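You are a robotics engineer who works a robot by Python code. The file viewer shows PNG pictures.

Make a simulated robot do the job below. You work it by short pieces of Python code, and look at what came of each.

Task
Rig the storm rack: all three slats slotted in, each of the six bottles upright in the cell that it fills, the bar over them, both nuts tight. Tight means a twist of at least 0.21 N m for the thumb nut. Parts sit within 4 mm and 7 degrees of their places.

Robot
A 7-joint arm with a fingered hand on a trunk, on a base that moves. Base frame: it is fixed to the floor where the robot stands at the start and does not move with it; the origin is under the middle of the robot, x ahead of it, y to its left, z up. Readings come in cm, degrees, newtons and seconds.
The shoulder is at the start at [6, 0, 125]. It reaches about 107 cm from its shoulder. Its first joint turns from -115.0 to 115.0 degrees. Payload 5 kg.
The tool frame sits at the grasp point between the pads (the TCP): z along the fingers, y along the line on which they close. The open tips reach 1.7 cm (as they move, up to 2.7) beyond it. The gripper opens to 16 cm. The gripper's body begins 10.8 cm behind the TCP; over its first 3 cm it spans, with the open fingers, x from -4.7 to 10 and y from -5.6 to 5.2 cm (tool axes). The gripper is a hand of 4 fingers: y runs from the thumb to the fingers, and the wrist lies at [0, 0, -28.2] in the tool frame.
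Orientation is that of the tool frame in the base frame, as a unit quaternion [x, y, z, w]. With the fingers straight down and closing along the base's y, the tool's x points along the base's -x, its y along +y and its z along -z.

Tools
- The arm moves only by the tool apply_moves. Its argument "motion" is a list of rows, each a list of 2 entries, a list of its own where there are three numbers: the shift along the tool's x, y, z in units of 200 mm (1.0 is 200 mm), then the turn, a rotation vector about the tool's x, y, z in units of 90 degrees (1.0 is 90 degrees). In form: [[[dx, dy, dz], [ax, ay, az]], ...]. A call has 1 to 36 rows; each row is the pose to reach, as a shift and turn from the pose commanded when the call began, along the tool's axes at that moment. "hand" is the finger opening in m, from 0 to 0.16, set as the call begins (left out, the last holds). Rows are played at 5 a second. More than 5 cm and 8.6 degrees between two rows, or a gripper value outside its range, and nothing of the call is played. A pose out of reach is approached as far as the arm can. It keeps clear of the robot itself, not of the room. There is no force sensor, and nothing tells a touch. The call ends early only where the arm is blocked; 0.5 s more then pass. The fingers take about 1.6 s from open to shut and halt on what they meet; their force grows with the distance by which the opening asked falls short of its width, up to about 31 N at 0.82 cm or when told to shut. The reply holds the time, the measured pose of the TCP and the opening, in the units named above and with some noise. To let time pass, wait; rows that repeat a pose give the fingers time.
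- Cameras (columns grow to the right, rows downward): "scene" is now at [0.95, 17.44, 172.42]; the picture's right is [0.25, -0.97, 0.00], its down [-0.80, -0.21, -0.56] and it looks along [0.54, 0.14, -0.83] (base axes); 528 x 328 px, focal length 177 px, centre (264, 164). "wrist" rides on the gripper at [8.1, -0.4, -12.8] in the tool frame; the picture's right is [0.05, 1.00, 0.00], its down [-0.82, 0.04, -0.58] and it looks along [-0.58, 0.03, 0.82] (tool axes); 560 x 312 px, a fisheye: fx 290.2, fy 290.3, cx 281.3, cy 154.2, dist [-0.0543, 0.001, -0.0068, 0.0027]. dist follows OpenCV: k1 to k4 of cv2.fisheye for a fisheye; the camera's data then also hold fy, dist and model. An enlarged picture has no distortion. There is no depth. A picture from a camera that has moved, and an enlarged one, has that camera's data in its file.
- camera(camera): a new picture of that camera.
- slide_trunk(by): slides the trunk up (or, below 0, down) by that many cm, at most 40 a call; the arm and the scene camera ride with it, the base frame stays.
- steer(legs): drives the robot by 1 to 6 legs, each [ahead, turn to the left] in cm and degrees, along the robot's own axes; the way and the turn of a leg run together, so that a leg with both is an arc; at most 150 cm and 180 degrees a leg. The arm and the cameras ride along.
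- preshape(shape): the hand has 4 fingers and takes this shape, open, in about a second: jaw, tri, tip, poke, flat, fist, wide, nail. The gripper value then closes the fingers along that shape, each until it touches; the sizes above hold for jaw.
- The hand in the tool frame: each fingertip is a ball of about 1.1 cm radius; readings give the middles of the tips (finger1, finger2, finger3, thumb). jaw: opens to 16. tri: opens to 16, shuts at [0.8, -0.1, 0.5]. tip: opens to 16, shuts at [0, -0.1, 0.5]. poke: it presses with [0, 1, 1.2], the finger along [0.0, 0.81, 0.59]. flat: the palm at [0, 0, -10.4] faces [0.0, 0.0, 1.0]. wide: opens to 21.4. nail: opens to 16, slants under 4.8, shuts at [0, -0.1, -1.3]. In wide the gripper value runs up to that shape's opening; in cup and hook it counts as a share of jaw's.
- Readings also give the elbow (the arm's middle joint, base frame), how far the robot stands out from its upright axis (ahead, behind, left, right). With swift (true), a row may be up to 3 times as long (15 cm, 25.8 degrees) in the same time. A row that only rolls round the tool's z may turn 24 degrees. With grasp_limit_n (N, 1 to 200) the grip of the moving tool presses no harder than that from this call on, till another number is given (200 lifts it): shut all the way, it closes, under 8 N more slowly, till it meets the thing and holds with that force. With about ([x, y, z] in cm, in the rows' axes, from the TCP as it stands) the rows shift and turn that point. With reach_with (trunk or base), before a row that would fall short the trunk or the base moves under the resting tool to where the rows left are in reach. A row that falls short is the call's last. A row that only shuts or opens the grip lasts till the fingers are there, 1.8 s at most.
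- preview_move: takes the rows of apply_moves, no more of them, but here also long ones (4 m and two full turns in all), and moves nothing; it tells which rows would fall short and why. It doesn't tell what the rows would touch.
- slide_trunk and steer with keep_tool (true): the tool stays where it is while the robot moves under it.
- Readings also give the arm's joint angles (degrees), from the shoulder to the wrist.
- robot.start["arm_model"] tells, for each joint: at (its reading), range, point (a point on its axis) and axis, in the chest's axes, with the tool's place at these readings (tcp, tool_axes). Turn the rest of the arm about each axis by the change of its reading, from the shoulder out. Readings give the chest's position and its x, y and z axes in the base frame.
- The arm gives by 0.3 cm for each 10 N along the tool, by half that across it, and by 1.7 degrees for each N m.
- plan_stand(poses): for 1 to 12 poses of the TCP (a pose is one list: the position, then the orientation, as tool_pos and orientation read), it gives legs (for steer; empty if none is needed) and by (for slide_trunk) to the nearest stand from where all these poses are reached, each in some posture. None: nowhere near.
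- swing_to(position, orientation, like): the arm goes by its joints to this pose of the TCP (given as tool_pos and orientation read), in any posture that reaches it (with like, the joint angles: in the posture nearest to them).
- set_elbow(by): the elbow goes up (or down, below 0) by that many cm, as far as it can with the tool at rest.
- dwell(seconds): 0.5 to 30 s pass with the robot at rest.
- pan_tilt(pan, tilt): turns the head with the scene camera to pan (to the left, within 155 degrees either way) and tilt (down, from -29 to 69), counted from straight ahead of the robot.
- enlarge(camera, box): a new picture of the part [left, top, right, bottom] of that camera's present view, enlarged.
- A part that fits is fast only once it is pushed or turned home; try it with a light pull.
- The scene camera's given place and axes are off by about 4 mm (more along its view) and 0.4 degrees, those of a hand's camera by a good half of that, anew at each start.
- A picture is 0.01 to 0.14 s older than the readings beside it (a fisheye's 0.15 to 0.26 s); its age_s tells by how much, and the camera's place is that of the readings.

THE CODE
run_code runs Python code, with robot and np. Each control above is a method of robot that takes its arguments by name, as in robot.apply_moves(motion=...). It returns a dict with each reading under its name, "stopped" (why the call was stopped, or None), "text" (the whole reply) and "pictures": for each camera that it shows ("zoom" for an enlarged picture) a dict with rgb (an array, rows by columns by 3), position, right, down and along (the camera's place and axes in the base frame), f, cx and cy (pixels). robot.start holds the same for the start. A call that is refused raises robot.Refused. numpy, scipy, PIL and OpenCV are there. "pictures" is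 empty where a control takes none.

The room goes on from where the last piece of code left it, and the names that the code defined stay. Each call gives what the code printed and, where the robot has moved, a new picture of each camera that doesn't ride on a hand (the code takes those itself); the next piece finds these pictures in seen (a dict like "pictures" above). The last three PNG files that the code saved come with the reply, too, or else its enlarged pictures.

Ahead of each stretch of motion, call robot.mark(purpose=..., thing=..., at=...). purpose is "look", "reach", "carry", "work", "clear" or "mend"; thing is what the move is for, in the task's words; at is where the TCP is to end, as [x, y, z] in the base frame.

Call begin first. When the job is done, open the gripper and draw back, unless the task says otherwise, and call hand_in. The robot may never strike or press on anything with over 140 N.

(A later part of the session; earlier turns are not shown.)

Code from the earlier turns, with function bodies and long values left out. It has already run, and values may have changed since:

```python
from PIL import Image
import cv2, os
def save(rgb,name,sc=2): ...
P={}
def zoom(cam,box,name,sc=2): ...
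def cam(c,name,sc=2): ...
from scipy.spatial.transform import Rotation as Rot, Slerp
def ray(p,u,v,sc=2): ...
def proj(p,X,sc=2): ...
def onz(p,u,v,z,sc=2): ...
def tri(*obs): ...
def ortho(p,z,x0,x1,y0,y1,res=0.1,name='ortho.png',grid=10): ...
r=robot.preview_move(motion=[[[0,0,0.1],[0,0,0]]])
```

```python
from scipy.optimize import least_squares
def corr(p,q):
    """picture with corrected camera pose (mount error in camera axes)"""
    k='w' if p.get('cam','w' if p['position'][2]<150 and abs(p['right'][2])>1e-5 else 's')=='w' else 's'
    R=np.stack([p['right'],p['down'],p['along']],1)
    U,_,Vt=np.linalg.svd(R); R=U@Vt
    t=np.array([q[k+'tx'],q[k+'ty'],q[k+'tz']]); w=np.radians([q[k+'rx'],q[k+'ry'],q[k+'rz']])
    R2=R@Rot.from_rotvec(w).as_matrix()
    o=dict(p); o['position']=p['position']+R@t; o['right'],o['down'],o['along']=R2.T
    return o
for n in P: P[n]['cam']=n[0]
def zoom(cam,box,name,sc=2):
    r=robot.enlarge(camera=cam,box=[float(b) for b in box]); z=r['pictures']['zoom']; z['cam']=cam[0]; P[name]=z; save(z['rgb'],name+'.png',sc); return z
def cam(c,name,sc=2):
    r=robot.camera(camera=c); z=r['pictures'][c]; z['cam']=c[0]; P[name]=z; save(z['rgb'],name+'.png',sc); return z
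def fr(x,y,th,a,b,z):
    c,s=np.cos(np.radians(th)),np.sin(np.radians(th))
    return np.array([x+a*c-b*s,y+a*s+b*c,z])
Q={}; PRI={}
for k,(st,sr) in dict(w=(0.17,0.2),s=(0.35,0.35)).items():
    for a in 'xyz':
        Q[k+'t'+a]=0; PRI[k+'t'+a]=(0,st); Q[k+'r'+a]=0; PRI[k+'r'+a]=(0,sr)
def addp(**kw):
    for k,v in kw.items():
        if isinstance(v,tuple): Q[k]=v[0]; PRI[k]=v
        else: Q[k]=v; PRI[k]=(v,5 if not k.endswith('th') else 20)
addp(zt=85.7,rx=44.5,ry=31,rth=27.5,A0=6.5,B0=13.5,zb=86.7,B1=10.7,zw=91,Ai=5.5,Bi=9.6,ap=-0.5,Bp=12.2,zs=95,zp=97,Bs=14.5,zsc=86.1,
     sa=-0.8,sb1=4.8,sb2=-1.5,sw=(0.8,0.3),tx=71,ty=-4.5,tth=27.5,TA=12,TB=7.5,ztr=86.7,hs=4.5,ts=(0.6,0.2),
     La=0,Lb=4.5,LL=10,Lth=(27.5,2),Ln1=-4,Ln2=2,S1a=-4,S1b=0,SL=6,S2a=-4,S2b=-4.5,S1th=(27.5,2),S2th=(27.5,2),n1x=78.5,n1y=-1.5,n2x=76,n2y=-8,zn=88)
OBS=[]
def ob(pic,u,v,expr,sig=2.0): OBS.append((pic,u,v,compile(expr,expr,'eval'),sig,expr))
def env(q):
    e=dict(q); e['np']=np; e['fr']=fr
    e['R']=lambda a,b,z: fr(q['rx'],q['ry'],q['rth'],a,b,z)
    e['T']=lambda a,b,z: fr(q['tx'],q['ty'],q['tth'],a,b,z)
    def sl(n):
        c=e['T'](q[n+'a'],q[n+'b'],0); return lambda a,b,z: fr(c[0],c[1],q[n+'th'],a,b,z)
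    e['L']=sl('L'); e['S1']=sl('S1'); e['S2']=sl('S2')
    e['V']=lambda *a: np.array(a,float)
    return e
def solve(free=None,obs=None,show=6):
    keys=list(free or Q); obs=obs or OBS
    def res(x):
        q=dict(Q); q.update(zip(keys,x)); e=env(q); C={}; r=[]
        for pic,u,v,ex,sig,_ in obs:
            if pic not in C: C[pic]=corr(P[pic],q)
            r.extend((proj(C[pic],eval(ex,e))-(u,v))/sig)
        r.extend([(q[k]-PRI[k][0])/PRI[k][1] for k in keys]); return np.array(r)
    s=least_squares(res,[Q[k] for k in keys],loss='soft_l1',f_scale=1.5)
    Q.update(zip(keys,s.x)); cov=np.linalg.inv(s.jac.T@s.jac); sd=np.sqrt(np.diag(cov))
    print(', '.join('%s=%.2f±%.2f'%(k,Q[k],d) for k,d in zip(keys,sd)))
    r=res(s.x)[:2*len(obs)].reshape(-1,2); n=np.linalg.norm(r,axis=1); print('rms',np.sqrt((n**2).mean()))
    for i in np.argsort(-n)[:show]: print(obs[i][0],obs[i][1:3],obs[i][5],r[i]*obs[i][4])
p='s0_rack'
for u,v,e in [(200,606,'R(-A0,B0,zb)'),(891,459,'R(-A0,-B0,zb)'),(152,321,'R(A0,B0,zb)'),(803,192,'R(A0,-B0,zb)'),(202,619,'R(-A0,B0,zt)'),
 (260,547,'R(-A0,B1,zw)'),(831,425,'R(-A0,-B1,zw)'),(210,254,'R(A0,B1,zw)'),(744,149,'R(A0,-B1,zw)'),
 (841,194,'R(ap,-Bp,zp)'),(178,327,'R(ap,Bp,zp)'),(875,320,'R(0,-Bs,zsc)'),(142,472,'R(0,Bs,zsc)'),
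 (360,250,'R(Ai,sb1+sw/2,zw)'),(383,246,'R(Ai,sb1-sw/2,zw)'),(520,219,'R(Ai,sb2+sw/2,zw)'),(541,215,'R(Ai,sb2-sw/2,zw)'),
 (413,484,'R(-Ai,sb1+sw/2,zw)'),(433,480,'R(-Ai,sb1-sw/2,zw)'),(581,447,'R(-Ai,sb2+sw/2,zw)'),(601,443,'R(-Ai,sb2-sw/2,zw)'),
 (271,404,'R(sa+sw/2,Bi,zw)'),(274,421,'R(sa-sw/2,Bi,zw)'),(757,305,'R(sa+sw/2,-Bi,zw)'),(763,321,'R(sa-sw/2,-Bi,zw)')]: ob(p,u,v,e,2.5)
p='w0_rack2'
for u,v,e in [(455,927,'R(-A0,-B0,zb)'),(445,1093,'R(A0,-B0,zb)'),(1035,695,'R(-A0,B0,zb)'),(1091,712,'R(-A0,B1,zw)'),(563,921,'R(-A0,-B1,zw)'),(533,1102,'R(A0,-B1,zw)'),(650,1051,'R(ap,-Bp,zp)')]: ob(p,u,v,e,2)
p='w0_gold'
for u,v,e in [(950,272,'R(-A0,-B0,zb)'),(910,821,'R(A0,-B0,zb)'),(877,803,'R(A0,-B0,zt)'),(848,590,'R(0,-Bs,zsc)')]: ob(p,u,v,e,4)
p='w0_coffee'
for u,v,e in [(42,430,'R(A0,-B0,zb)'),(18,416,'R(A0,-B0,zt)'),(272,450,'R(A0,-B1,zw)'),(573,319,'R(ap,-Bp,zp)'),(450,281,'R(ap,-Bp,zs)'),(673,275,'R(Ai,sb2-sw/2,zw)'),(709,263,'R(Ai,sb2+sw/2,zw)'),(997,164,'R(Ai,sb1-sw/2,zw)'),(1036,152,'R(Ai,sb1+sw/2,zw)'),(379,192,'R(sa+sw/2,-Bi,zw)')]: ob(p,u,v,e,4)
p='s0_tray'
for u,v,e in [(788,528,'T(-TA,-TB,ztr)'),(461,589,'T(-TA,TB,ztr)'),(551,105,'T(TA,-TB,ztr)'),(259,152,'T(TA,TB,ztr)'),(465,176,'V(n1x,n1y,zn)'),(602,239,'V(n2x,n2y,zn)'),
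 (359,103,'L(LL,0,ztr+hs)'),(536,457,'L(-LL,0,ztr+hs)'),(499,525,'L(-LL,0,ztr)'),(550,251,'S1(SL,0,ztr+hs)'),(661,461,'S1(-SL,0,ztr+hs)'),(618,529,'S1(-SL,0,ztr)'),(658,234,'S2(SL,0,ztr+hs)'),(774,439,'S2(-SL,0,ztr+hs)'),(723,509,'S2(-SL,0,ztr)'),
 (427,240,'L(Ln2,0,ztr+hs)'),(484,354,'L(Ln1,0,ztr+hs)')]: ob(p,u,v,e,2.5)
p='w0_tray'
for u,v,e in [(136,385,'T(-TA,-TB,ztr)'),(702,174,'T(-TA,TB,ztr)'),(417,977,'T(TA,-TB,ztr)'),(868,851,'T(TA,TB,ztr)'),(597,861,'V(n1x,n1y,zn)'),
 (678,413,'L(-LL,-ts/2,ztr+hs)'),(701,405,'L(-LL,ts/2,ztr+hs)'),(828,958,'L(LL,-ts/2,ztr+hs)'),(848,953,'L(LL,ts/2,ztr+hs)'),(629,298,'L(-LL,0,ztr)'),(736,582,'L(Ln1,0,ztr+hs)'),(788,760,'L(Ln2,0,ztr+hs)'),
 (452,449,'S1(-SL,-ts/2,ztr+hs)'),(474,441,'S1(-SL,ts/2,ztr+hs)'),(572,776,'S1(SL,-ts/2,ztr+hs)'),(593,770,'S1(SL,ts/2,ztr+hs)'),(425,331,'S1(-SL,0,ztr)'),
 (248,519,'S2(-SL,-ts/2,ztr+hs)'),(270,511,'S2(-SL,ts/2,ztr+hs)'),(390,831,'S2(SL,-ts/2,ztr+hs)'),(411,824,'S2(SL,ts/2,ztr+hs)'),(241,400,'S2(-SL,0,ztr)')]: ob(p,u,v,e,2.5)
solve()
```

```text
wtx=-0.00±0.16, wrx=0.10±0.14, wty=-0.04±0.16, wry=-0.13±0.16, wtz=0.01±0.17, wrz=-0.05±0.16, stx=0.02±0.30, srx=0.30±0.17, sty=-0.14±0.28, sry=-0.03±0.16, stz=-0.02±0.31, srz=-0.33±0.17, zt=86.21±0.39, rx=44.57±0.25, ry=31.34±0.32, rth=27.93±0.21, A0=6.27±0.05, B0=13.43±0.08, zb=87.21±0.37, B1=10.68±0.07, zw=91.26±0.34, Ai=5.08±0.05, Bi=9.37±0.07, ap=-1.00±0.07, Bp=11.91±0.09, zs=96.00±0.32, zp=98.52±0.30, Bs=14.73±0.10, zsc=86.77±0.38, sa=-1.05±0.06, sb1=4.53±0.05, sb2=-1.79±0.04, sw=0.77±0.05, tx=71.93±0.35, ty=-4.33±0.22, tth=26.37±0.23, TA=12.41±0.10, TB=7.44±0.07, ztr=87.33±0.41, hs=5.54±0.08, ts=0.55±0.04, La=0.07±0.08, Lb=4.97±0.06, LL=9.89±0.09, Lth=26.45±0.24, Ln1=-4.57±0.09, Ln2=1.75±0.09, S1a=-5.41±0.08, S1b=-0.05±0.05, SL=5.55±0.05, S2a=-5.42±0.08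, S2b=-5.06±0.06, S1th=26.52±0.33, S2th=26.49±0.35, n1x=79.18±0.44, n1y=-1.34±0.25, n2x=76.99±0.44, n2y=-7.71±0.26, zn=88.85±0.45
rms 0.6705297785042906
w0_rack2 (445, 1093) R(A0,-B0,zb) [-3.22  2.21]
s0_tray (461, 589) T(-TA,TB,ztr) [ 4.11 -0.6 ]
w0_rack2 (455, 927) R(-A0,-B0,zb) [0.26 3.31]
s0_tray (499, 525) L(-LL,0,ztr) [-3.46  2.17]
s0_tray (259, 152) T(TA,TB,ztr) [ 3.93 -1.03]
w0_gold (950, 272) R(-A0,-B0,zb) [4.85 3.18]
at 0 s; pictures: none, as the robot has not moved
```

```python
from scipy.interpolate import CubicSpline, PchipInterpolator
def Rdown(psi):
    c,s=np.cos(np.radians(psi)),np.sin(np.radians(psi))
    x=np.array([c,s,0]); z=np.array([0,0,-1.]); return np.stack([x,np.cross(z,x),z],1)
def yaw(R): return np.degrees(np.arctan2(R[1,0],R[0,0]))%360
def camR(p):
    R=np.stack([p['right'],p['down'],p['along']],1); U,_,Vt=np.linalg.svd(R); return U@Vt
CMD=[np.array([49.2,-18.91,115.08]),Rdown(180)]
RC=Rdown(180).T@camR(P['w0']); TC=Rdown(180).T@(P['w0']['position']-CMD[0])
print(RC,TC)
def toolof(p):
    if isinstance(p,str): p=P[p]
    R=camR(p)@RC.T; return p['position']-R@TC,R
def rows_of(poses):
    p0,R0=CMD
    return [[(R0.T@(p-p0)/20).tolist(),(Rot.from_matrix(R0.T@R).as_rotvec()/(np.pi/2)).tolist()] for p,R in poses]
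def plan(wps,v=3.5,w=7.5,rad=4.0,ease=2.0,endv=None):
    """wps: list of (pos, R); rounded corners, eased ends; returns poses at 5 Hz"""
    pts=[np.array(CMD[0],float)]+[np.array(p,float) for p,_ in wps]; Rs=Rot.from_matrix([CMD[1]]+[R for _,R in wps])
    n=len(pts); sl=Slerp(np.arange(n),Rs)
    def lin(u):
        i=min(int(u),n-2); f=u-i; return pts[i]*(1-f)+pts[i+1]*f
    L=[np.linalg.norm(pts[i+1]-pts[i]) for i in range(n-1)]
    U=np.linspace(0,n-1,400*(n-1)+1); X=np.array([lin(u) for u in U])
    rads=rad if hasattr(rad,'__len__') else [rad]*(n-2)
    for i in range(1,n-1):
        if min(L[i-1],L[i])<1e-6 or rads[i-1]<=0: continue
        f0=min(rads[i-1]/L[i-1],0.5 if i>1 else 0.95); f1=min(rads[i-1]/L[i],0.5 if i<n-2 else 0.95)
        a,b=lin(i-f0),lin(i+f1)
        for k,u in enumerate(U):
            if i-f0<u<i+f1:
                t=0.5*(u-(i-f0))/f0 if u<=i else 0.5+0.5*(u-i)/f1
                X[k]=(1-t)**2*a+2*t*(1-t)*pts[i]+t*t*b
    RR=sl(U); dA=np.degrees((RR[:-1].inv()*RR[1:]).magnitude()); dX=np.linalg.norm(np.diff(X,axis=0),axis=1)
    vs=np.array(v if hasattr(v,'__len__') else [v]*(n-1),float); vv=vs[np.minimum(U[:-1].astype(int),n-2)]
    S=np.concatenate([[0],np.cumsum(np.maximum(np.maximum(dX/vv,dA/w),1e-9))]); T=S[-1]
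    e=min(ease,T); N=max(int(np.ceil(T+e)),1); e=min(N-T,N/2) if T>1e-3 else 0.5
    t=np.arange(1,N+1.0); s=np.where(t<e,t*t/(2*e),np.where(t>N-e,(N-e)-(N-t)**2/(2*e),t-e/2)); s=s/s[-1]*T
    u=np.clip(np.interp(s,S,U),0,n-1)
    return [(np.array([np.interp(uu,U,X[:,k]) for k in range(3)]),sl(uu).as_matrix()) for uu in u]
LOG=[]
def play(poses,hand=None,**kw):
    assert len(poses)<=36,len(poses)
    if hand is not None: kw['hand']=hand/100
    r=robot.apply_moves(motion=rows_of(poses),**kw)
    CMD[0],CMD[1]=np.array(poses[-1][0],float),poses[-1][1]
    rep(r); return r
def rep(r):
    R=Rot.from_quat(r['orientation']).as_matrix(); LOG.append((CMD[0].copy(),CMD[1].copy(),r))
    print('t',r['time'],'stopped',r['stopped'],'tcp',r['tool_pos'],'cmd',CMD[0],'yaw %.1f'%yaw(R),'rot err',np.degrees(Rot.from_matrix(CMD[1].T@R).as_rotvec()),'width',r['width'])
    print('  tips',r['fingertips'],'q',r['joint angles'],'chest',r['chest position'])
    if r['stopped'] or 'short' in r['text']: print(r['text'])
def go(wps,hand=None,v=3.5,w=7.5,rad=4.0,ease=2.0,**kw): return play(plan(wps,v,w,rad,ease),hand,**kw)
def prev(wps):
    r=robot.preview_move(motion=rows_of(wps)); print(r['text'])
def E(ex): return eval(ex,env(Q))
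def chk(name):
    p,R=toolof(name); print('tool from cam',p,'minus cmd',p-CMD[0],'rot',np.degrees(Rot.from_matrix(CMD[1].T@R).as_rotvec()))
gL=E('L(0,0,ztr+hs)'); print(gL)
psi=180+Q['Lth']
prev([(gL+[0,0,8],Rdown(psi)),(gL+[0,0,-0.7],Rdown(psi)),(gL+[0,0,15],Rdown(psi)),(E('R(sa,0,108)'),Rdown(Q['rth']+90)),(E('R(sa,0,92)'),Rdown(Q['rth']+90))])
ps=plan([(gL+[0,0,15],Rdown(psi)),(gL+[0,0,7],Rdown(psi))],rad=8)
for p,R in ps: print(p,round(yaw(R),1))
```

```text
[[ 0.05 -0.82 -0.58]
 [ 1.    0.04  0.03]
 [-0.   -0.58  0.82]] [  8.09  -0.4  -12.85]
[69.78  0.15 92.86]
every row is in reach
fingertips at the last pose, as now bent (base frame): [[50.2, 37.7, 91.1], [51.6, 35.1, 91.1], [53.0, 32.4, 91.1], [35.5, 26.5, 91.4]]
[ 49.81 -18.35 114.87] 180.8
[ 51.63 -16.66 114.23] 183.1
[ 54.12 -14.36 113.36] 186.3
[ 56.6  -12.05 112.48] 189.5
[ 59.09  -9.75 111.61] 192.7
[ 61.57  -7.45 110.74] 195.9
[ 64.06  -5.14 109.87] 199.1
[ 66.45  -2.93 108.61] 202.6
[ 68.4   -1.12 106.38] 206.4
[ 69.52  -0.09 103.25] 206.4
[ 69.77   0.15 100.72] 206.4
[69.78  0.15 99.86] 206.4
at 0 s; pictures: scene
```

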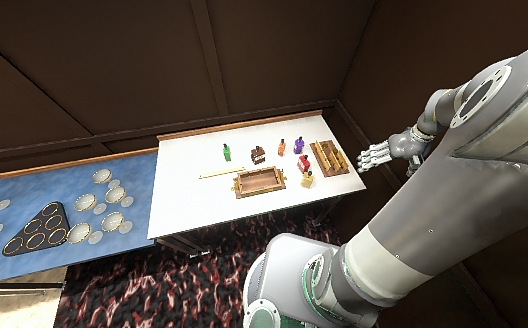

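```python
robot.mark(purpose='reach',thing='long slat',at=(gL+[0,0,-0.7]).round(1).tolist())
r=play(ps,hand=3.0)
cam('wrist','w1'); chk('w1')
zoom('wrist',[190,60,380,250],'w1_tray')
```

```text
t 3.6 stopped None tcp [69.86, 0.38, 99.73] cmd [69.78  0.15 99.86] yaw 206.5 rot err [-0.14  0.09 -0.04] width 2.94
  tips [[3.03, 2.51, 0.59], [0.04, 2.55, 0.61], [-3.0, 2.46, 0.61], [0.02, -2.78, 0.37]] q [-2.8, 46.4, -3.7, 82.3, -12.8, 60.2, -134.6] chest [0.03, -0.02, 125.5]
tool from cam [69.94  0.48 99.76] minus cmd [ 0.16  0.32 -0.1 ] rot [-0.05 -0.04 -0.18]
at 4 s; pictures: scene, w1.png, w1_tray.png
```

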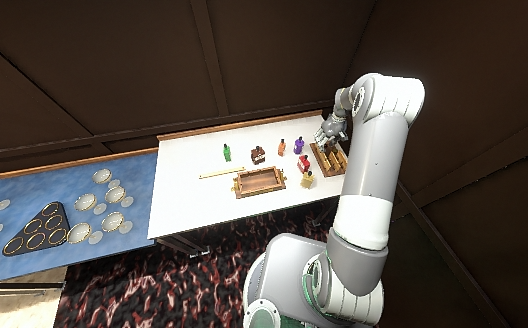

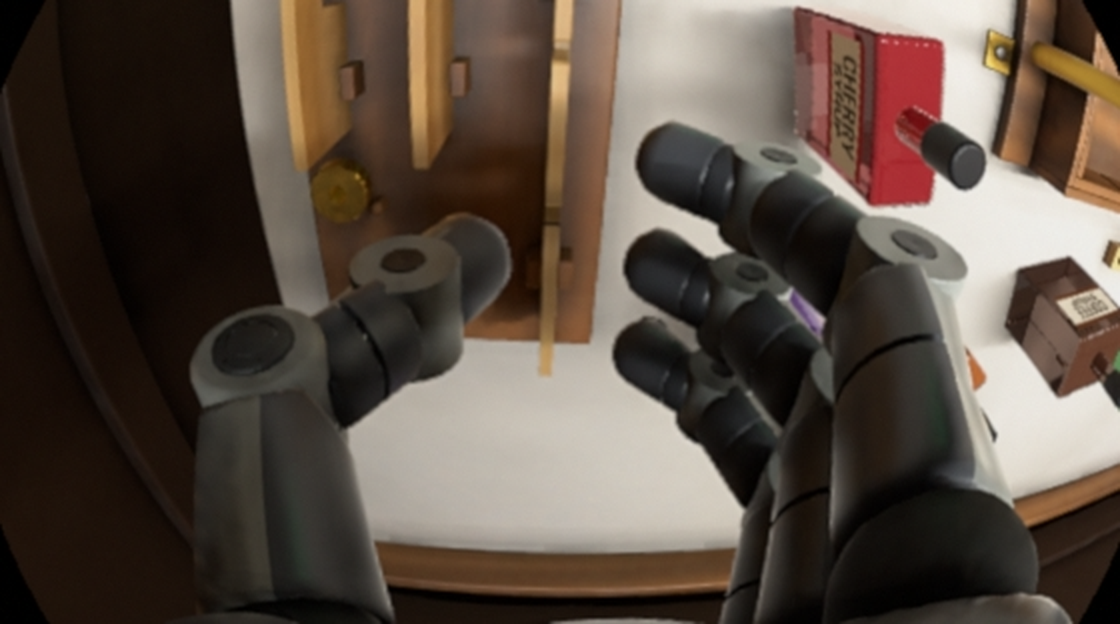

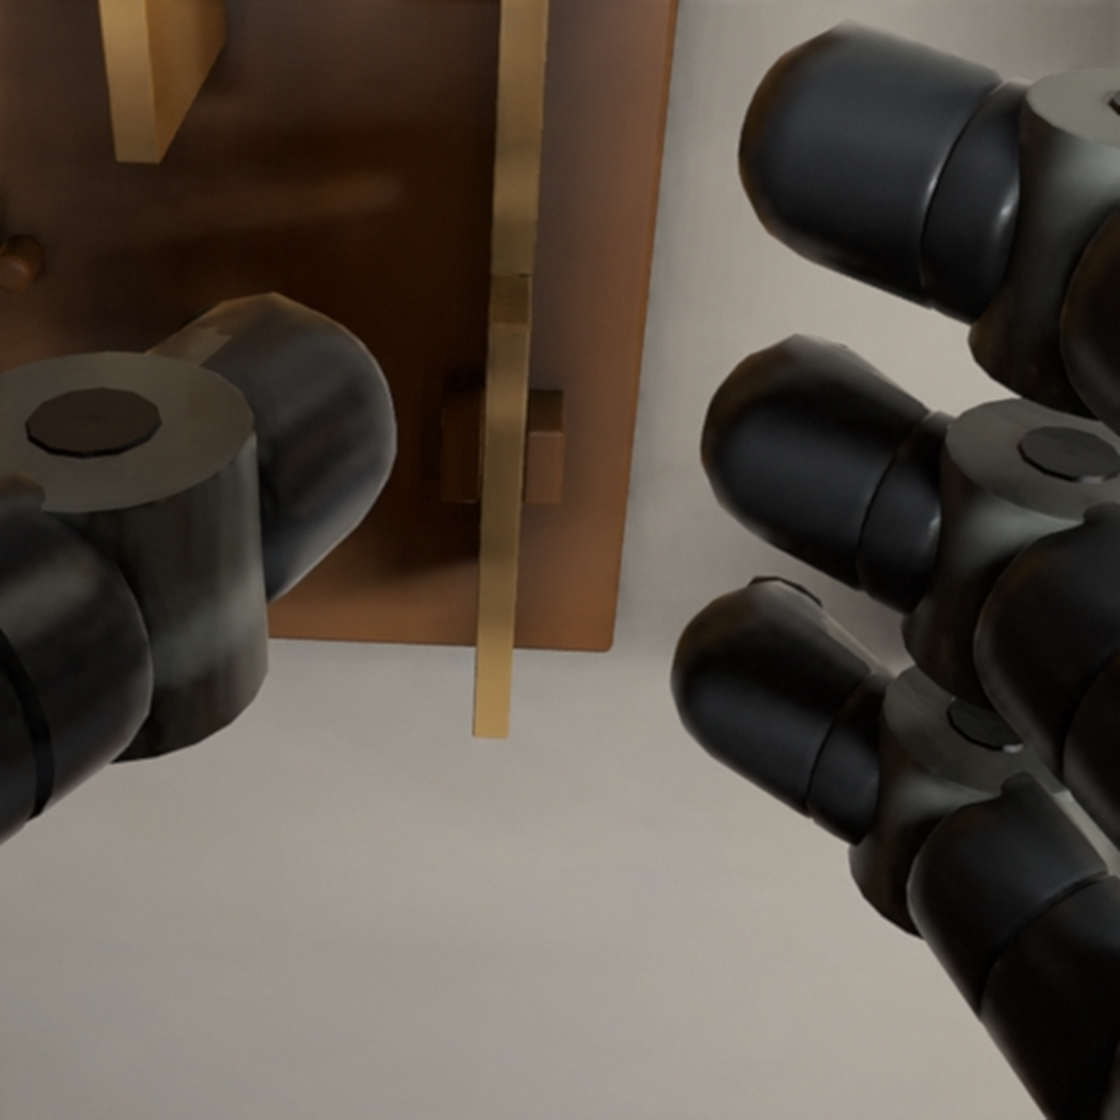

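```python
print(P['w1']['position'],P['w1_tray']['position'],P['w1']['along'].tolist())
zoom('wrist',[135,0,265,130],'w1_nut')
zoom('wrist',[470,0,560,110],'w1_rack')
zoom('wrist',[385,0,500,115],'w1_cherry')
```

```text
[ 62.88  -3.52 112.6 ] [ 62.88  -3.52 112.6 ] [0.5016, 0.2851, -0.8167]
at 4 s; pictures: w1_nut.png, w1_rack.png, w1_cherry.png
```

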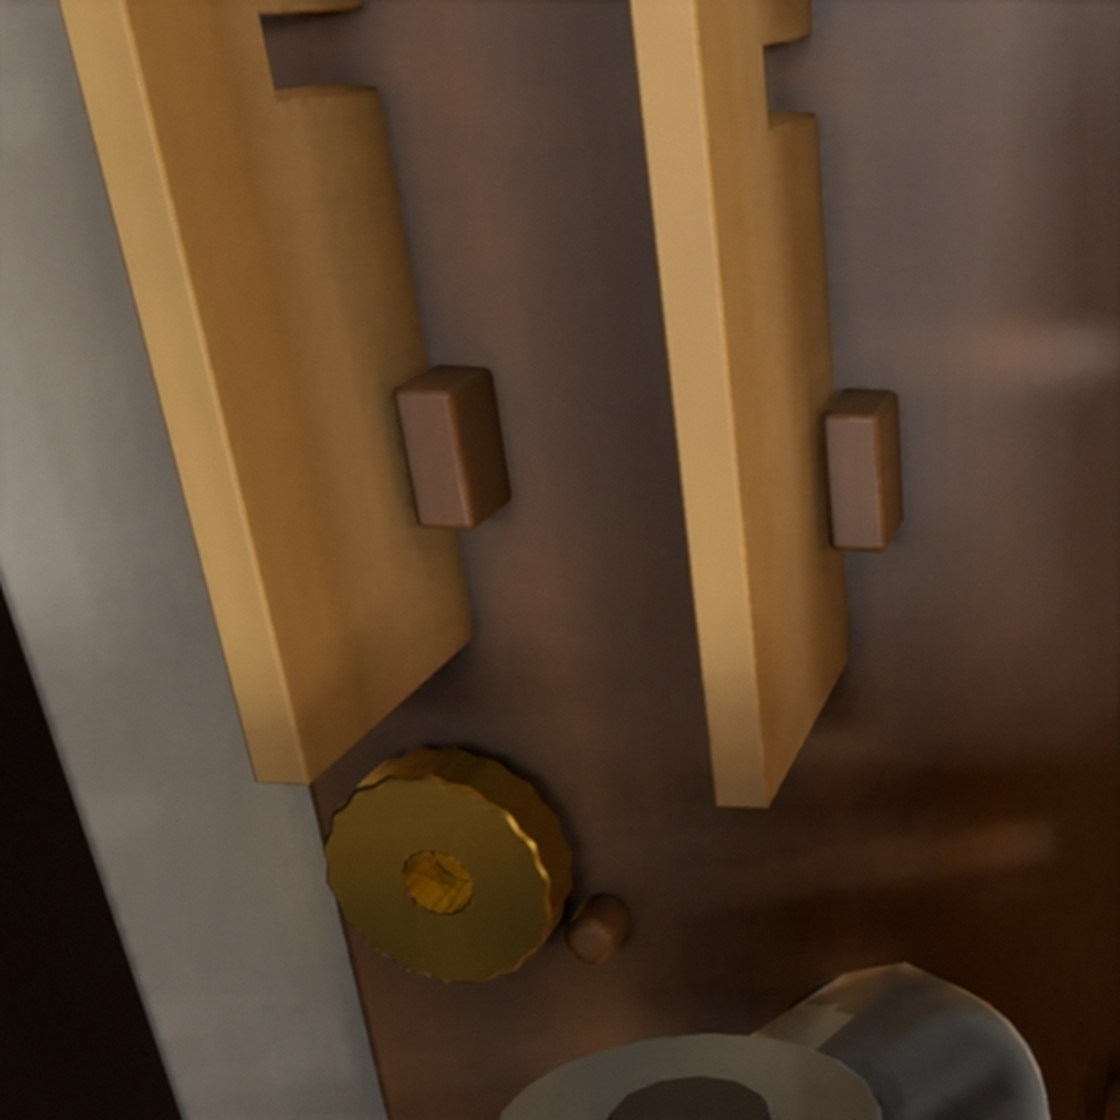

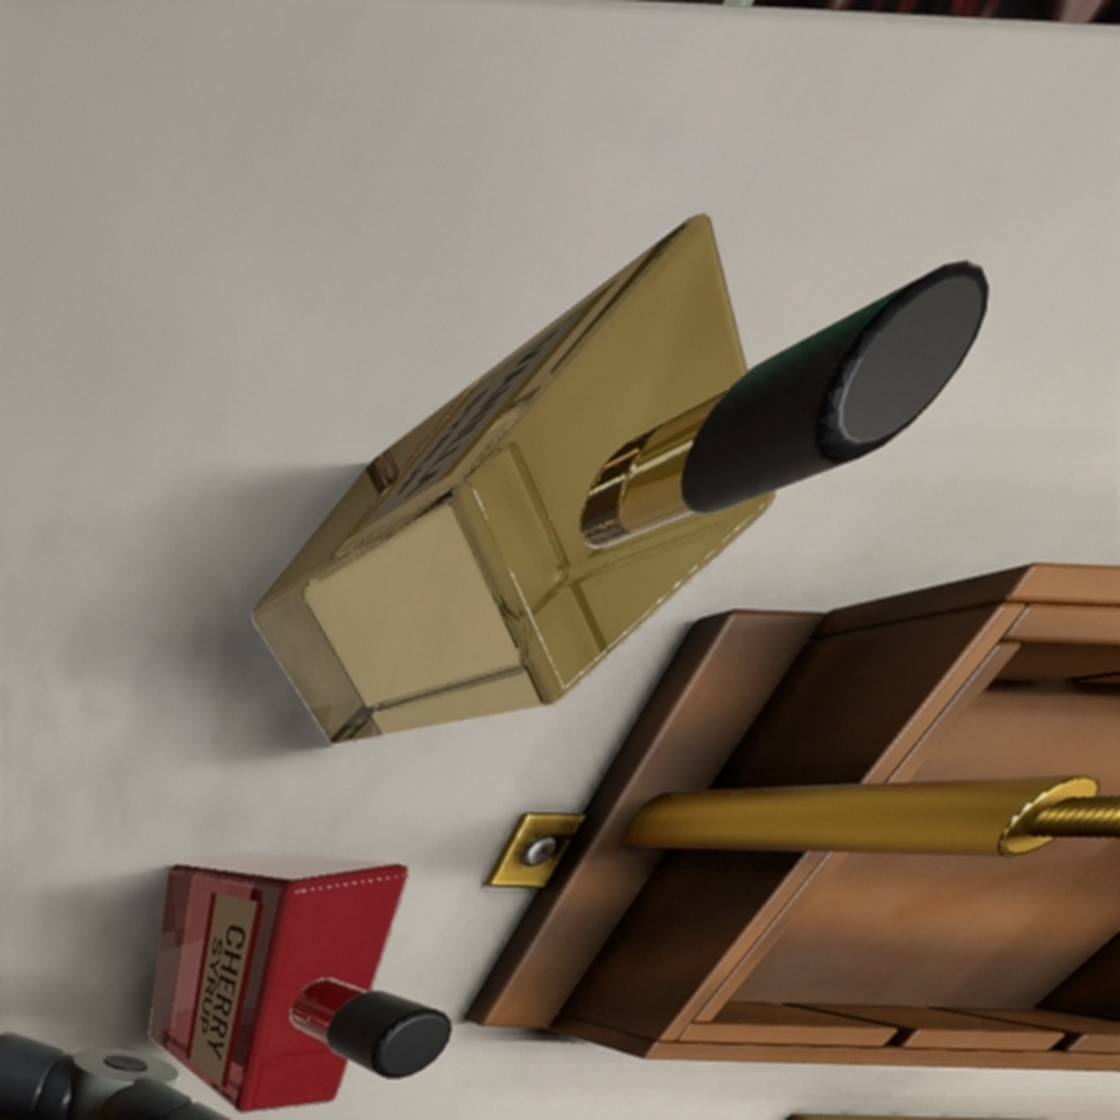

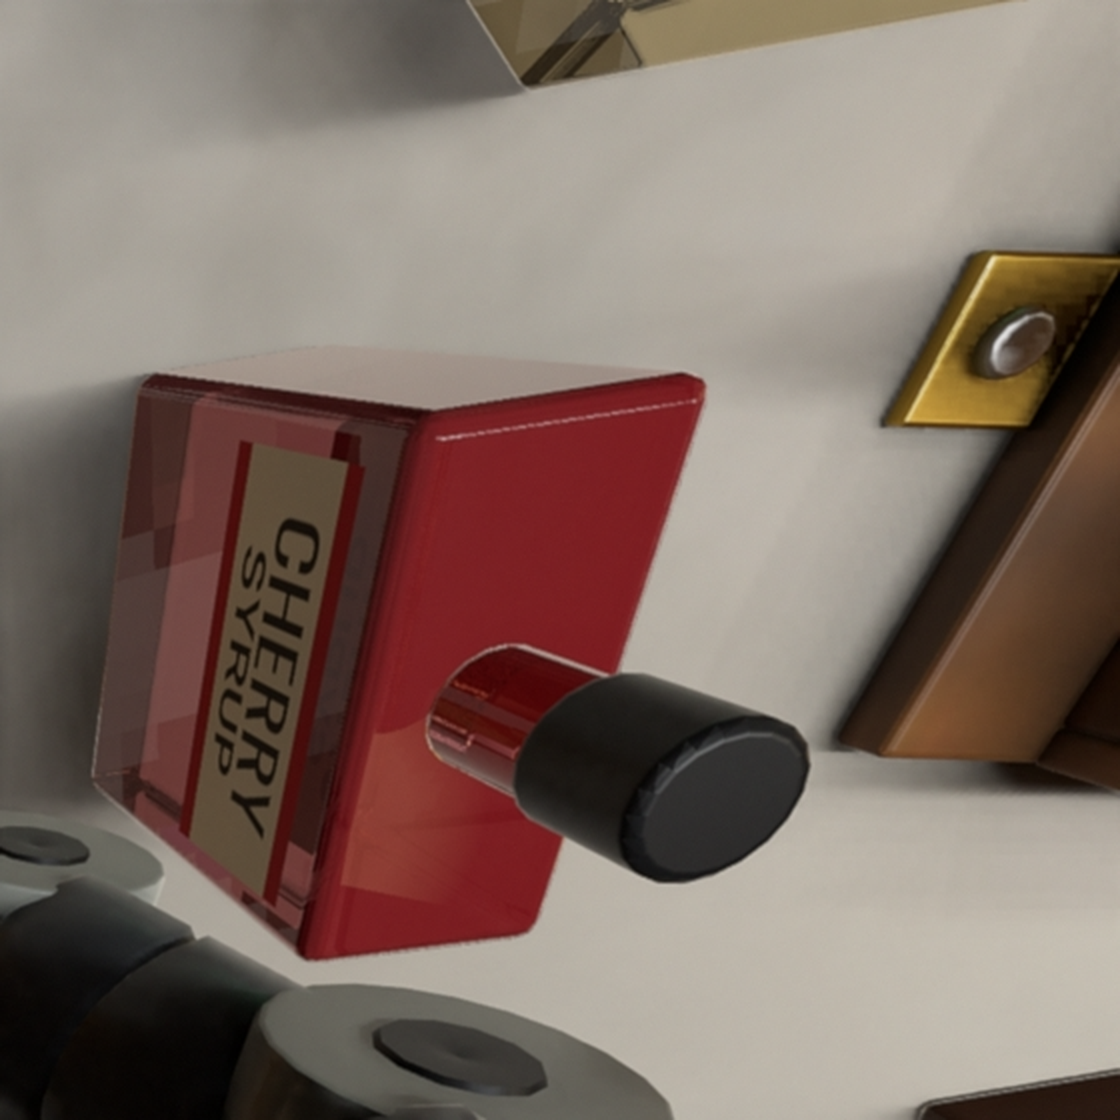

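```python
_corr0=corr
def corr(p,q):
    o=_corr0(p,q); st=p.get('st')
    if st and st+'_dx' in q:
        o['position']=o['position']+[q[st+'_dx'],q[st+'_dy'],q[st+'_dz']]
        D=Rot.from_rotvec(np.radians([q[st+'_ex'],q[st+'_ey'],q[st+'_ez']])).as_matrix()
        for k in('right','down','along'): o[k]=D@o[k]
    return o
def station(st,sp=0.06,sr=0.06):
    for n in P:
        if n.split('_')[0]==st: P[n]['st']=st
    if st+'_dx' not in Q:
        for a in 'xyz': addp(**{st+'_d'+a:(0,sp),st+'_e'+a:(0,sr)})
def C(n): return corr(P[n],Q)
def solve(free=None,obs=None,show=6,pr=None):
    keys=list(free or Q); obs=obs or OBS
    pics=sorted({o[0] for o in obs}); grp={p:[o for o in obs if o[0]==p] for p in pics}; obs=[o for p in pics for o in grp[p]]
    uv={p:np.array([o[1:3] for o in grp[p]],float) for p in pics}; sg={p:np.array([o[4] for o in grp[p]],float)[:,None] for p in pics}
    p0=np.array([PRI[k][0] for k in keys]); p1=np.array([PRI[k][1] for k in keys])
    def res(x):
        q=dict(Q); q.update(zip(keys,x)); e=env(q); r=[]
        for p in pics:
            X=np.array([eval(o[3],e) for o in grp[p]])
            r.append(((proj(corr(P[p],q),X)-uv[p])/sg[p]).ravel())
        r.append((x-p0)/p1); return np.concatenate(r)
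    s=least_squares(res,[Q[k] for k in keys],loss='soft_l1',f_scale=1.5,x_scale='jac')
    Q.update(zip(keys,s.x)); cov=np.linalg.inv(s.jac.T@s.jac); sd=np.sqrt(np.diag(cov))
    print(', '.join('%s=%.2f±%.2f'%(k,Q[k],d) for k,d in zip(keys,sd) if ('_' not in k if pr is None else k in pr)))
    r=res(s.x)[:2*len(obs)].reshape(-1,2); n=np.linalg.norm(r,axis=1); print('rms',np.sqrt((n**2).mean()))
    for i in np.argsort(-n)[:show]: print(obs[i][0],obs[i][1:3],obs[i][5],r[i]*obs[i][4])
station('w0');station('w1')
addp(Sn=-1.05,nw=(0.7,0.2),nd=(2.75,0.5),zc=99,chx=60,chy=10,vax=50,vay=6,cox=60,coy=37)
p='w1_tray'
for u,v,e in [(473,737,'L(LL,-ts/2,ztr+hs)'),(508,738,'L(LL,ts/2,ztr+hs)'),(613,652,'T(TA,TB,ztr)'),(511,275,'L(Ln2-nw/2,0,ztr+hs)'),(508,323,'L(Ln2+nw/2,0,ztr+hs)'),(116,162,'S1(SL,-ts/2,ztr+hs)'),(159,163,'S1(SL,ts/2,ztr+hs)')]: ob(p,u,v,e,2.5)
p='w1_nut'
for u,v,e in [(716,806,'S1(SL,-ts/2,ztr+hs)'),(770,808,'S1(SL,ts/2,ztr+hs)'),(254,782,'S2(SL,-ts/2,ztr+hs)'),(310,785,'S2(SL,ts/2,ztr+hs)'),(473,637,'S2(SL,ts/2,ztr)'),(849,658,'S1(SL,ts/2,ztr)'),(437,882,'V(n2x,n2y,zn)'),
  (259,15,'S2(Sn-nw/2,ts/2,ztr+nd)'),(275,97,'S2(Sn+nw/2,ts/2,ztr+nd)'),(763,47,'S1(Sn-nw/2,ts/2,ztr+nd)'),(769,125,'S1(Sn+nw/2,ts/2,ztr+nd)')]: ob(p,u,v,e,3.5)
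p='w1_rack'
for u,v,e in [(731,610,'R(-A0,-B0,zb)'),(485,1025,'R(A0,-B0,zb)'),(1029,563,'R(-A0,-B1,zw)'),(644,1058,'R(A0,-B1,zw)'),(542,849,'R(0,-Bs,zsc)'),(1050,817,'R(ap,-Bp,zs)'),(413,1042,'V(chx,chy,zc)'),(905,358,'V(vax,vay,zc)')]: ob(p,u,v,e,3.5)
p='w1_cherry'
for u,v,e in [(880,757,'R(A0,-B0,zb)'),(836,742,'R(A0,-B0,zt)'),(1021,343,'R(0,-Bs,zsc)'),(725,807,'V(chx,chy,zc)')]: ob(p,u,v,e,5)
ob('s0_tray',215,313,'V(chx,chy,zc)',2.5); ob('s0_tray',267,531,'V(vax,vay,zc)',2.5); ob('w0_gold',727,712,'V(vax,vay,zc)',4); ob('w0_coffee',843,762,'V(cox,coy,zc)',4); ob('s0_bot',450,175,'V(cox,coy,zc)',2.5)
solve()
# fingers in tool frame
def tview(n):
    c=C(n); p,R=toolof(n); o=dict(c); o['position']=R.T@(c['position']-p)
    for k in('right','down','along'): o[k]=R.T@c[k]
    return o
def onx(p,u,v,x,ax=0):
    o,d=ray(p,u,v); return o+d*(x-o[ax])/d[ax]
t=tview('w1')
for xf in (0.9,1.0,1.1,1.2): print(xf,[onx(t,778,155,3+xf),onx(t,751,272,xf),onx(t,716,367,-3+xf)],'pip',onx(t,914,243,3+xf),'thumb',onx(t,402,260,xf+.2),onx(t,252,344,xf+.2))
im=np.array(Image.open('w1_tray.png')); t=tview('w1_tray')
for c in r['fingertips']:
    c=np.array(c); d=c-t['position']; n=np.linalg.norm(d); d/=n; e1=np.cross(d,[0,0,1.]); e1/=np.linalg.norm(e1); e2=np.cross(d,e1)
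    pts=proj(t,[c+1.1*(np.cos(a)*e1+np.sin(a)*e2) for a in np.linspace(0,6.3,60)]); cv2.polylines(im,[pts.round().astype(np.int32)],False,(255,0,0),1)
Image.fromarray(im).save('ov.png')
```

```text
wtx=-0.00±0.15, wrx=0.22±0.12, wty=0.03±0.15, wry=-0.24±0.13, wtz=0.05±0.16, wrz=0.01±0.14, stx=-0.02±0.24, srx=0.32±0.15, sty=-0.08±0.25, sry=-0.00±0.14, stz=-0.05±0.25, srz=-0.28±0.15, zt=85.98±0.24, rx=44.67±0.16, ry=31.38±0.17, rth=27.87±0.19, A0=6.30±0.03, B0=13.47±0.05, zb=86.99±0.23, B1=10.72±0.05, zw=91.05±0.22, Ai=5.10±0.04, Bi=9.39±0.05, ap=-1.02±0.05, Bp=11.95±0.07, zs=95.86±0.21, zp=98.36±0.21, Bs=14.76±0.07, zsc=86.56±0.23, sa=-1.06±0.06, sb1=4.53±0.05, sb2=-1.79±0.04, sw=0.77±0.05, tx=72.05±0.21, ty=-4.40±0.18, tth=26.34±0.20, TA=12.44±0.06, TB=7.47±0.04, ztr=87.11±0.24, hs=5.56±0.06, ts=0.58±0.02, La=0.08±0.05, Lb=4.98±0.04, LL=9.91±0.05, Lth=26.40±0.20, Ln1=-4.58±0.08, Ln2=1.75±0.04, S1a=-5.43±0.06, S1b=-0.05±0.04, SL=5.55±0.03, S2a=-5.43±0.06, S2b=-5.09±0.05, S1th=26.43±0.25, S2th=26.40±0.29, n1x=79.33±0.29, n1y=-1.43±0.20, n2x=77.10±0.25, n2y=-7.82±0.20, zn=88.63±0.30, Sn=-1.10±0.04, nw=0.70±0.03, nd=2.81±0.11, zc=98.32±0.20, chx=60.48±0.17, chy=10.01±0.16, vax=50.69±0.16, vay=6.79±0.15, cox=60.03±0.21, coy=36.34±0.22
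rms 0.6607242021810127
w0_rack2 (445, 1093) R(A0,-B0,zb) [-3.12  2.39]
s0_tray (499, 525) L(-LL,0,ztr) [-3.51  1.95]
w0_rack2 (455, 927) R(-A0,-B0,zb) [-0.07  3.08]
s0_tray (461, 589) T(-TA,TB,ztr) [ 3.71 -0.64]
s0_tray (259, 152) T(TA,TB,ztr) [ 3.48 -0.67]
w0_rack2 (563, 921) R(-A0,-B1,zw) [ 1.77 -1.87]
0.9 [array([ 3.9 ,  5.05, -0.01]), array([ 0.9 ,  4.74, -0.67]), array([-2.1 ,  4.36, -0.89])] pip [ 3.9   6.69 -4.2 ] thumb [ 1.1  -3.94 -1.17] [ 1.1  -6.46 -4.65]
1.0 [array([ 4.  ,  4.92, -0.32]), array([ 1.  ,  4.67, -0.84]), array([-2.  ,  4.31, -1.01])] pip [ 4.    6.52 -4.41] thumb [ 1.2  -3.89 -1.34] [ 1.2  -6.38 -4.76]
1.1 [array([ 4.1 ,  4.78, -0.63]), array([ 1.1 ,  4.6 , -1.01]), array([-1.9 ,  4.26, -1.12])] pip [ 4.1   6.35 -4.62] thumb [ 1.3  -3.83 -1.51] [ 1.3  -6.29 -4.88]
1.2 [array([ 4.2 ,  4.65, -0.94]), array([ 1.2 ,  4.52, -1.18]), array([-1.8 ,  4.22, -1.24])] pip [ 4.2   6.17 -4.83] thumb [ 1.4  -3.78 -1.67] [ 1.4 -6.2 -5. ]
at 4 s; pictures: ov.png
```

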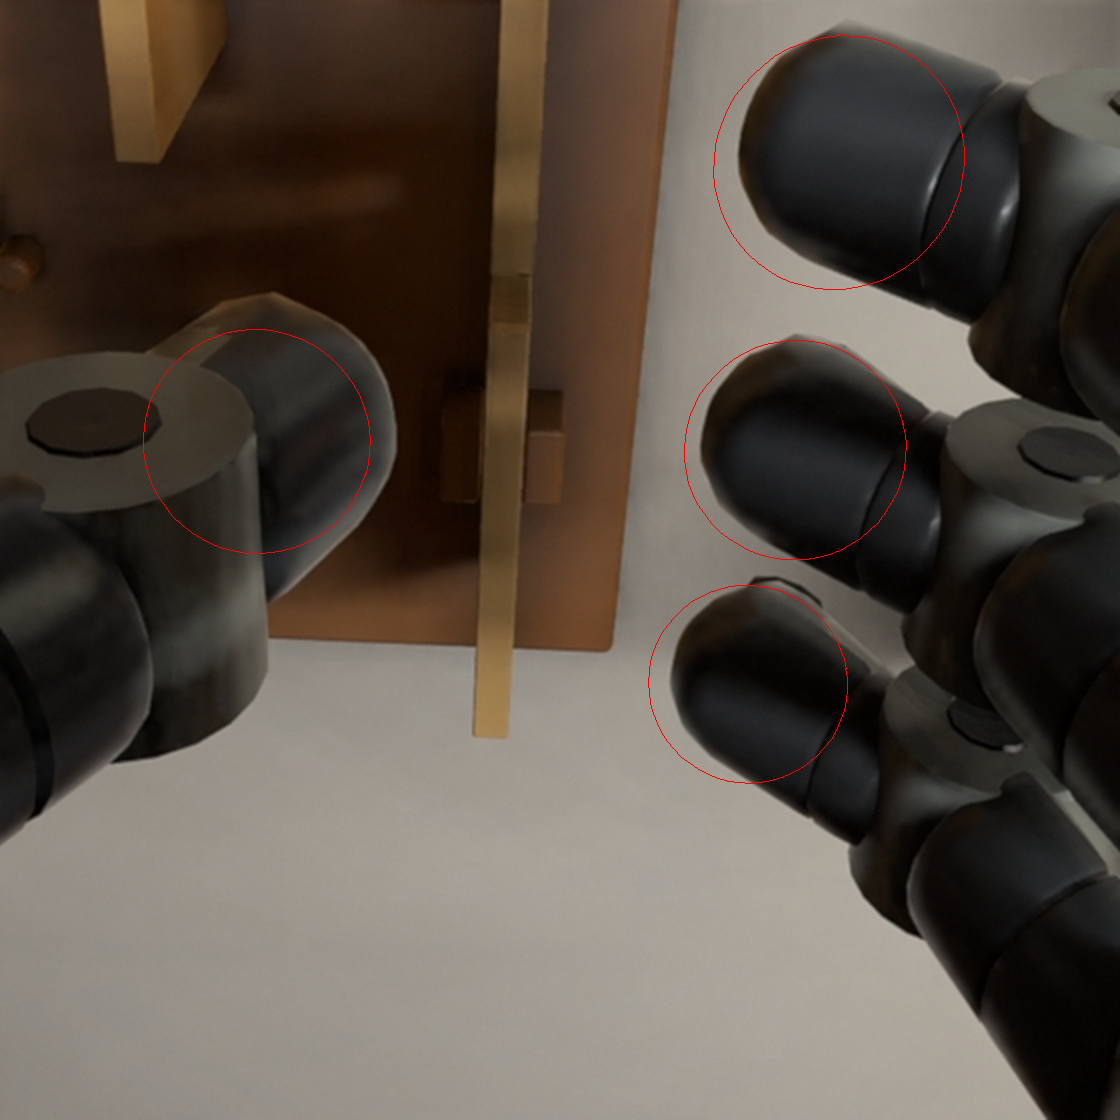

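```python
def toolc(n):
    """tool pose at picture n, with the station correction"""
    p,R=toolof(n); st=P[n].get('st')
    if st and st+'_dx' in Q:
        c0=P[n]['position']; D=Rot.from_rotvec(np.radians([Q[st+'_ex'],Q[st+'_ey'],Q[st+'_ez']])).as_matrix()
        p=c0+[Q[st+'_dx'],Q[st+'_dy'],Q[st+'_dz']]+D@(p-c0); R=D@R
    return p,R
def tview(n):
    c=C(n); p,R=toolc(n); o=dict(c); o['position']=R.T@(c['position']-p)
    for k in('right','down','along'): o[k]=R.T@c[k]
    return o
pa,Ra=toolc('w1')
print('slat in tool',[Ra.T@(E(e)-pa) for e in('L(-LL,0,ztr+hs)','L(0,0,ztr+hs)','L(LL,0,ztr+hs)')])
tgt=E('L(0,0,ztr+hs)')+[0,0,-0.4]+Ra[:,1]*(-0.06)
pc=CMD[0]+tgt-pa; Rc=Rdown(yaw(CMD[1])+180+Q['Lth']-yaw(Ra)); print(pc,yaw(Rc))
r=go([(pc,Rc)],hand=2.0,v=1.8)
cam('wrist','w2'); chk('w2'); zoom('wrist',[190,0,400,230],'w2_s')
```

```text
slat in tool [array([10.11, -0.33,  7.1 ]), array([ 0.2 , -0.36,  7.1 ]), array([-9.72, -0.39,  7.1 ])]
[69.79 -0.3  92.36] 206.25604509217126
t 5.2 stopped None tcp [69.76, -0.18, 92.1] cmd [69.79 -0.3  92.36] yaw 206.5 rot err [ 0.    0.   -0.23] width 1.88
  tips [[3.07, 2.01, 0.64], [0.01, 1.96, 0.67], [-2.96, 1.97, 0.68], [0.0, -2.25, 0.33]] q [-1.4, 53.3, -2.5, 82.0, -11.0, 52.2, -132.4] chest [0.01, -0.02, 125.5]
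tool from cam [69.89 -0.23 92.13] minus cmd [ 0.1   0.07 -0.23] rot [ 0.02  0.02 -0.43]
at 5 s; pictures: scene, w2.png, w2_s.png
```

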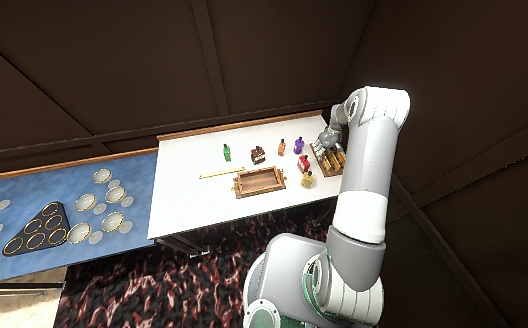

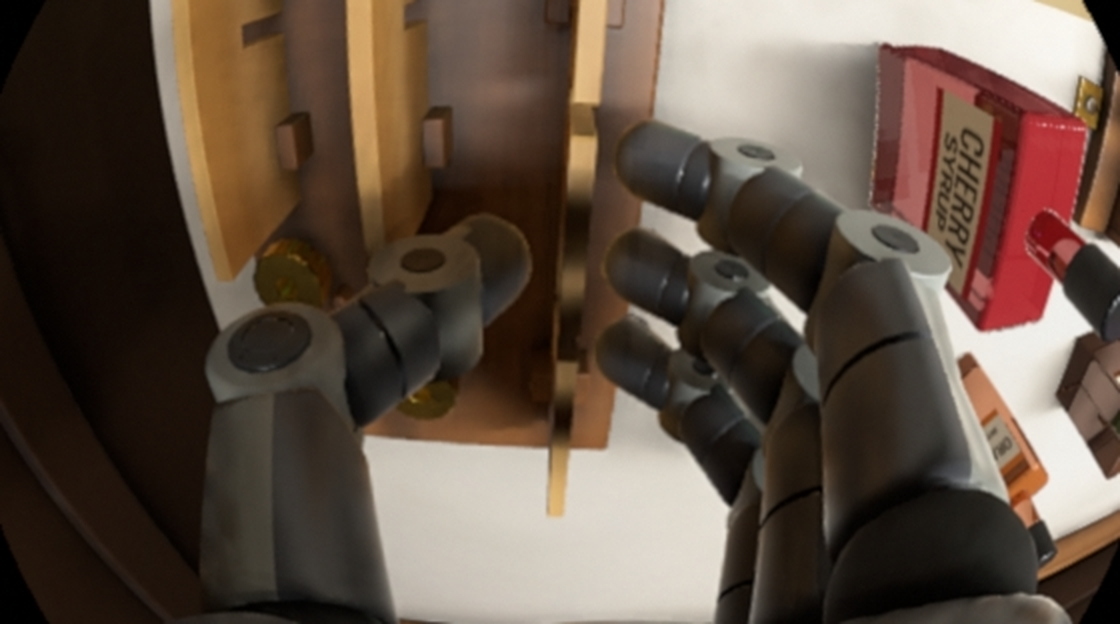

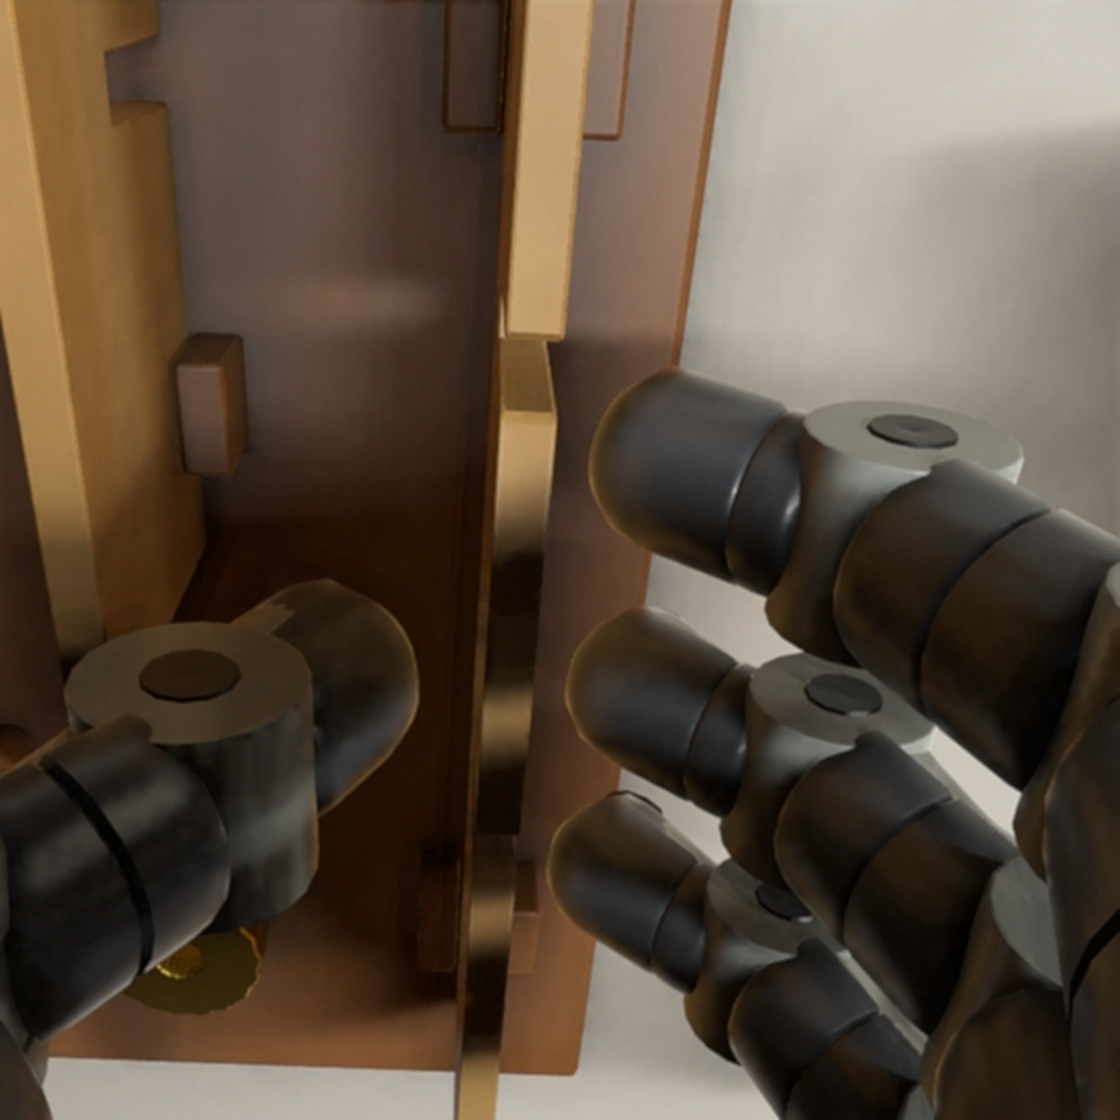

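```python
zoom('wrist',[230,170,330,270],'w2_end'); 
station('w2')
p='w2_s'
for u,v,e in [(507,335,'L(Ln1-nw/2,-ts/2,ztr+hs)'),(566,339,'L(Ln1-nw/2,ts/2,ztr+hs)'),(501,409,'L(Ln1+nw/2,-ts/2,ztr+hs)'),(557,413,'L(Ln1+nw/2,ts/2,ztr+hs)'),(577,1077,'T(TA,TB,ztr)'),(104,52,'S1(Sn-nw/2,ts/2,ztr+nd)'),(111,124,'S1(Sn+nw/2,ts/2,ztr+nd)'),(180,958,'V(n1x,n1y,zn)')]: ob(p,u,v,e,3)
robot.mark(purpose='reach',thing='long slat',at=CMD[0].round(1).tolist())
r=play([(CMD[0],CMD[1])],hand=0,grasp_limit_n=22)
cam('wrist','w3'); chk('w3'); zoom('wrist',[190,0,400,270],'w3_s')
```

```text
t 6.6 stopped None tcp [69.75, -0.2, 92.02] cmd [69.79 -0.3  92.36] yaw 206.5 rot err [-0.14  0.09 -0.23] width 0.19
  tips [[2.95, 1.06, 0.67], [0.01, 1.1, 0.7], [-2.99, 1.1, 0.56], [0.05, -1.31, 0.28]] q [-1.4, 53.3, -2.4, 82.0, -10.9, 52.2, -132.4] chest [0.0, -0.01, 125.5]
tool from cam [69.83 -0.13 92.15] minus cmd [ 0.04  0.17 -0.21] rot [ 0.04 -0.05 -0.37]
at 7 s; pictures: scene, w2_end.png, w3.png, w3_s.png
```

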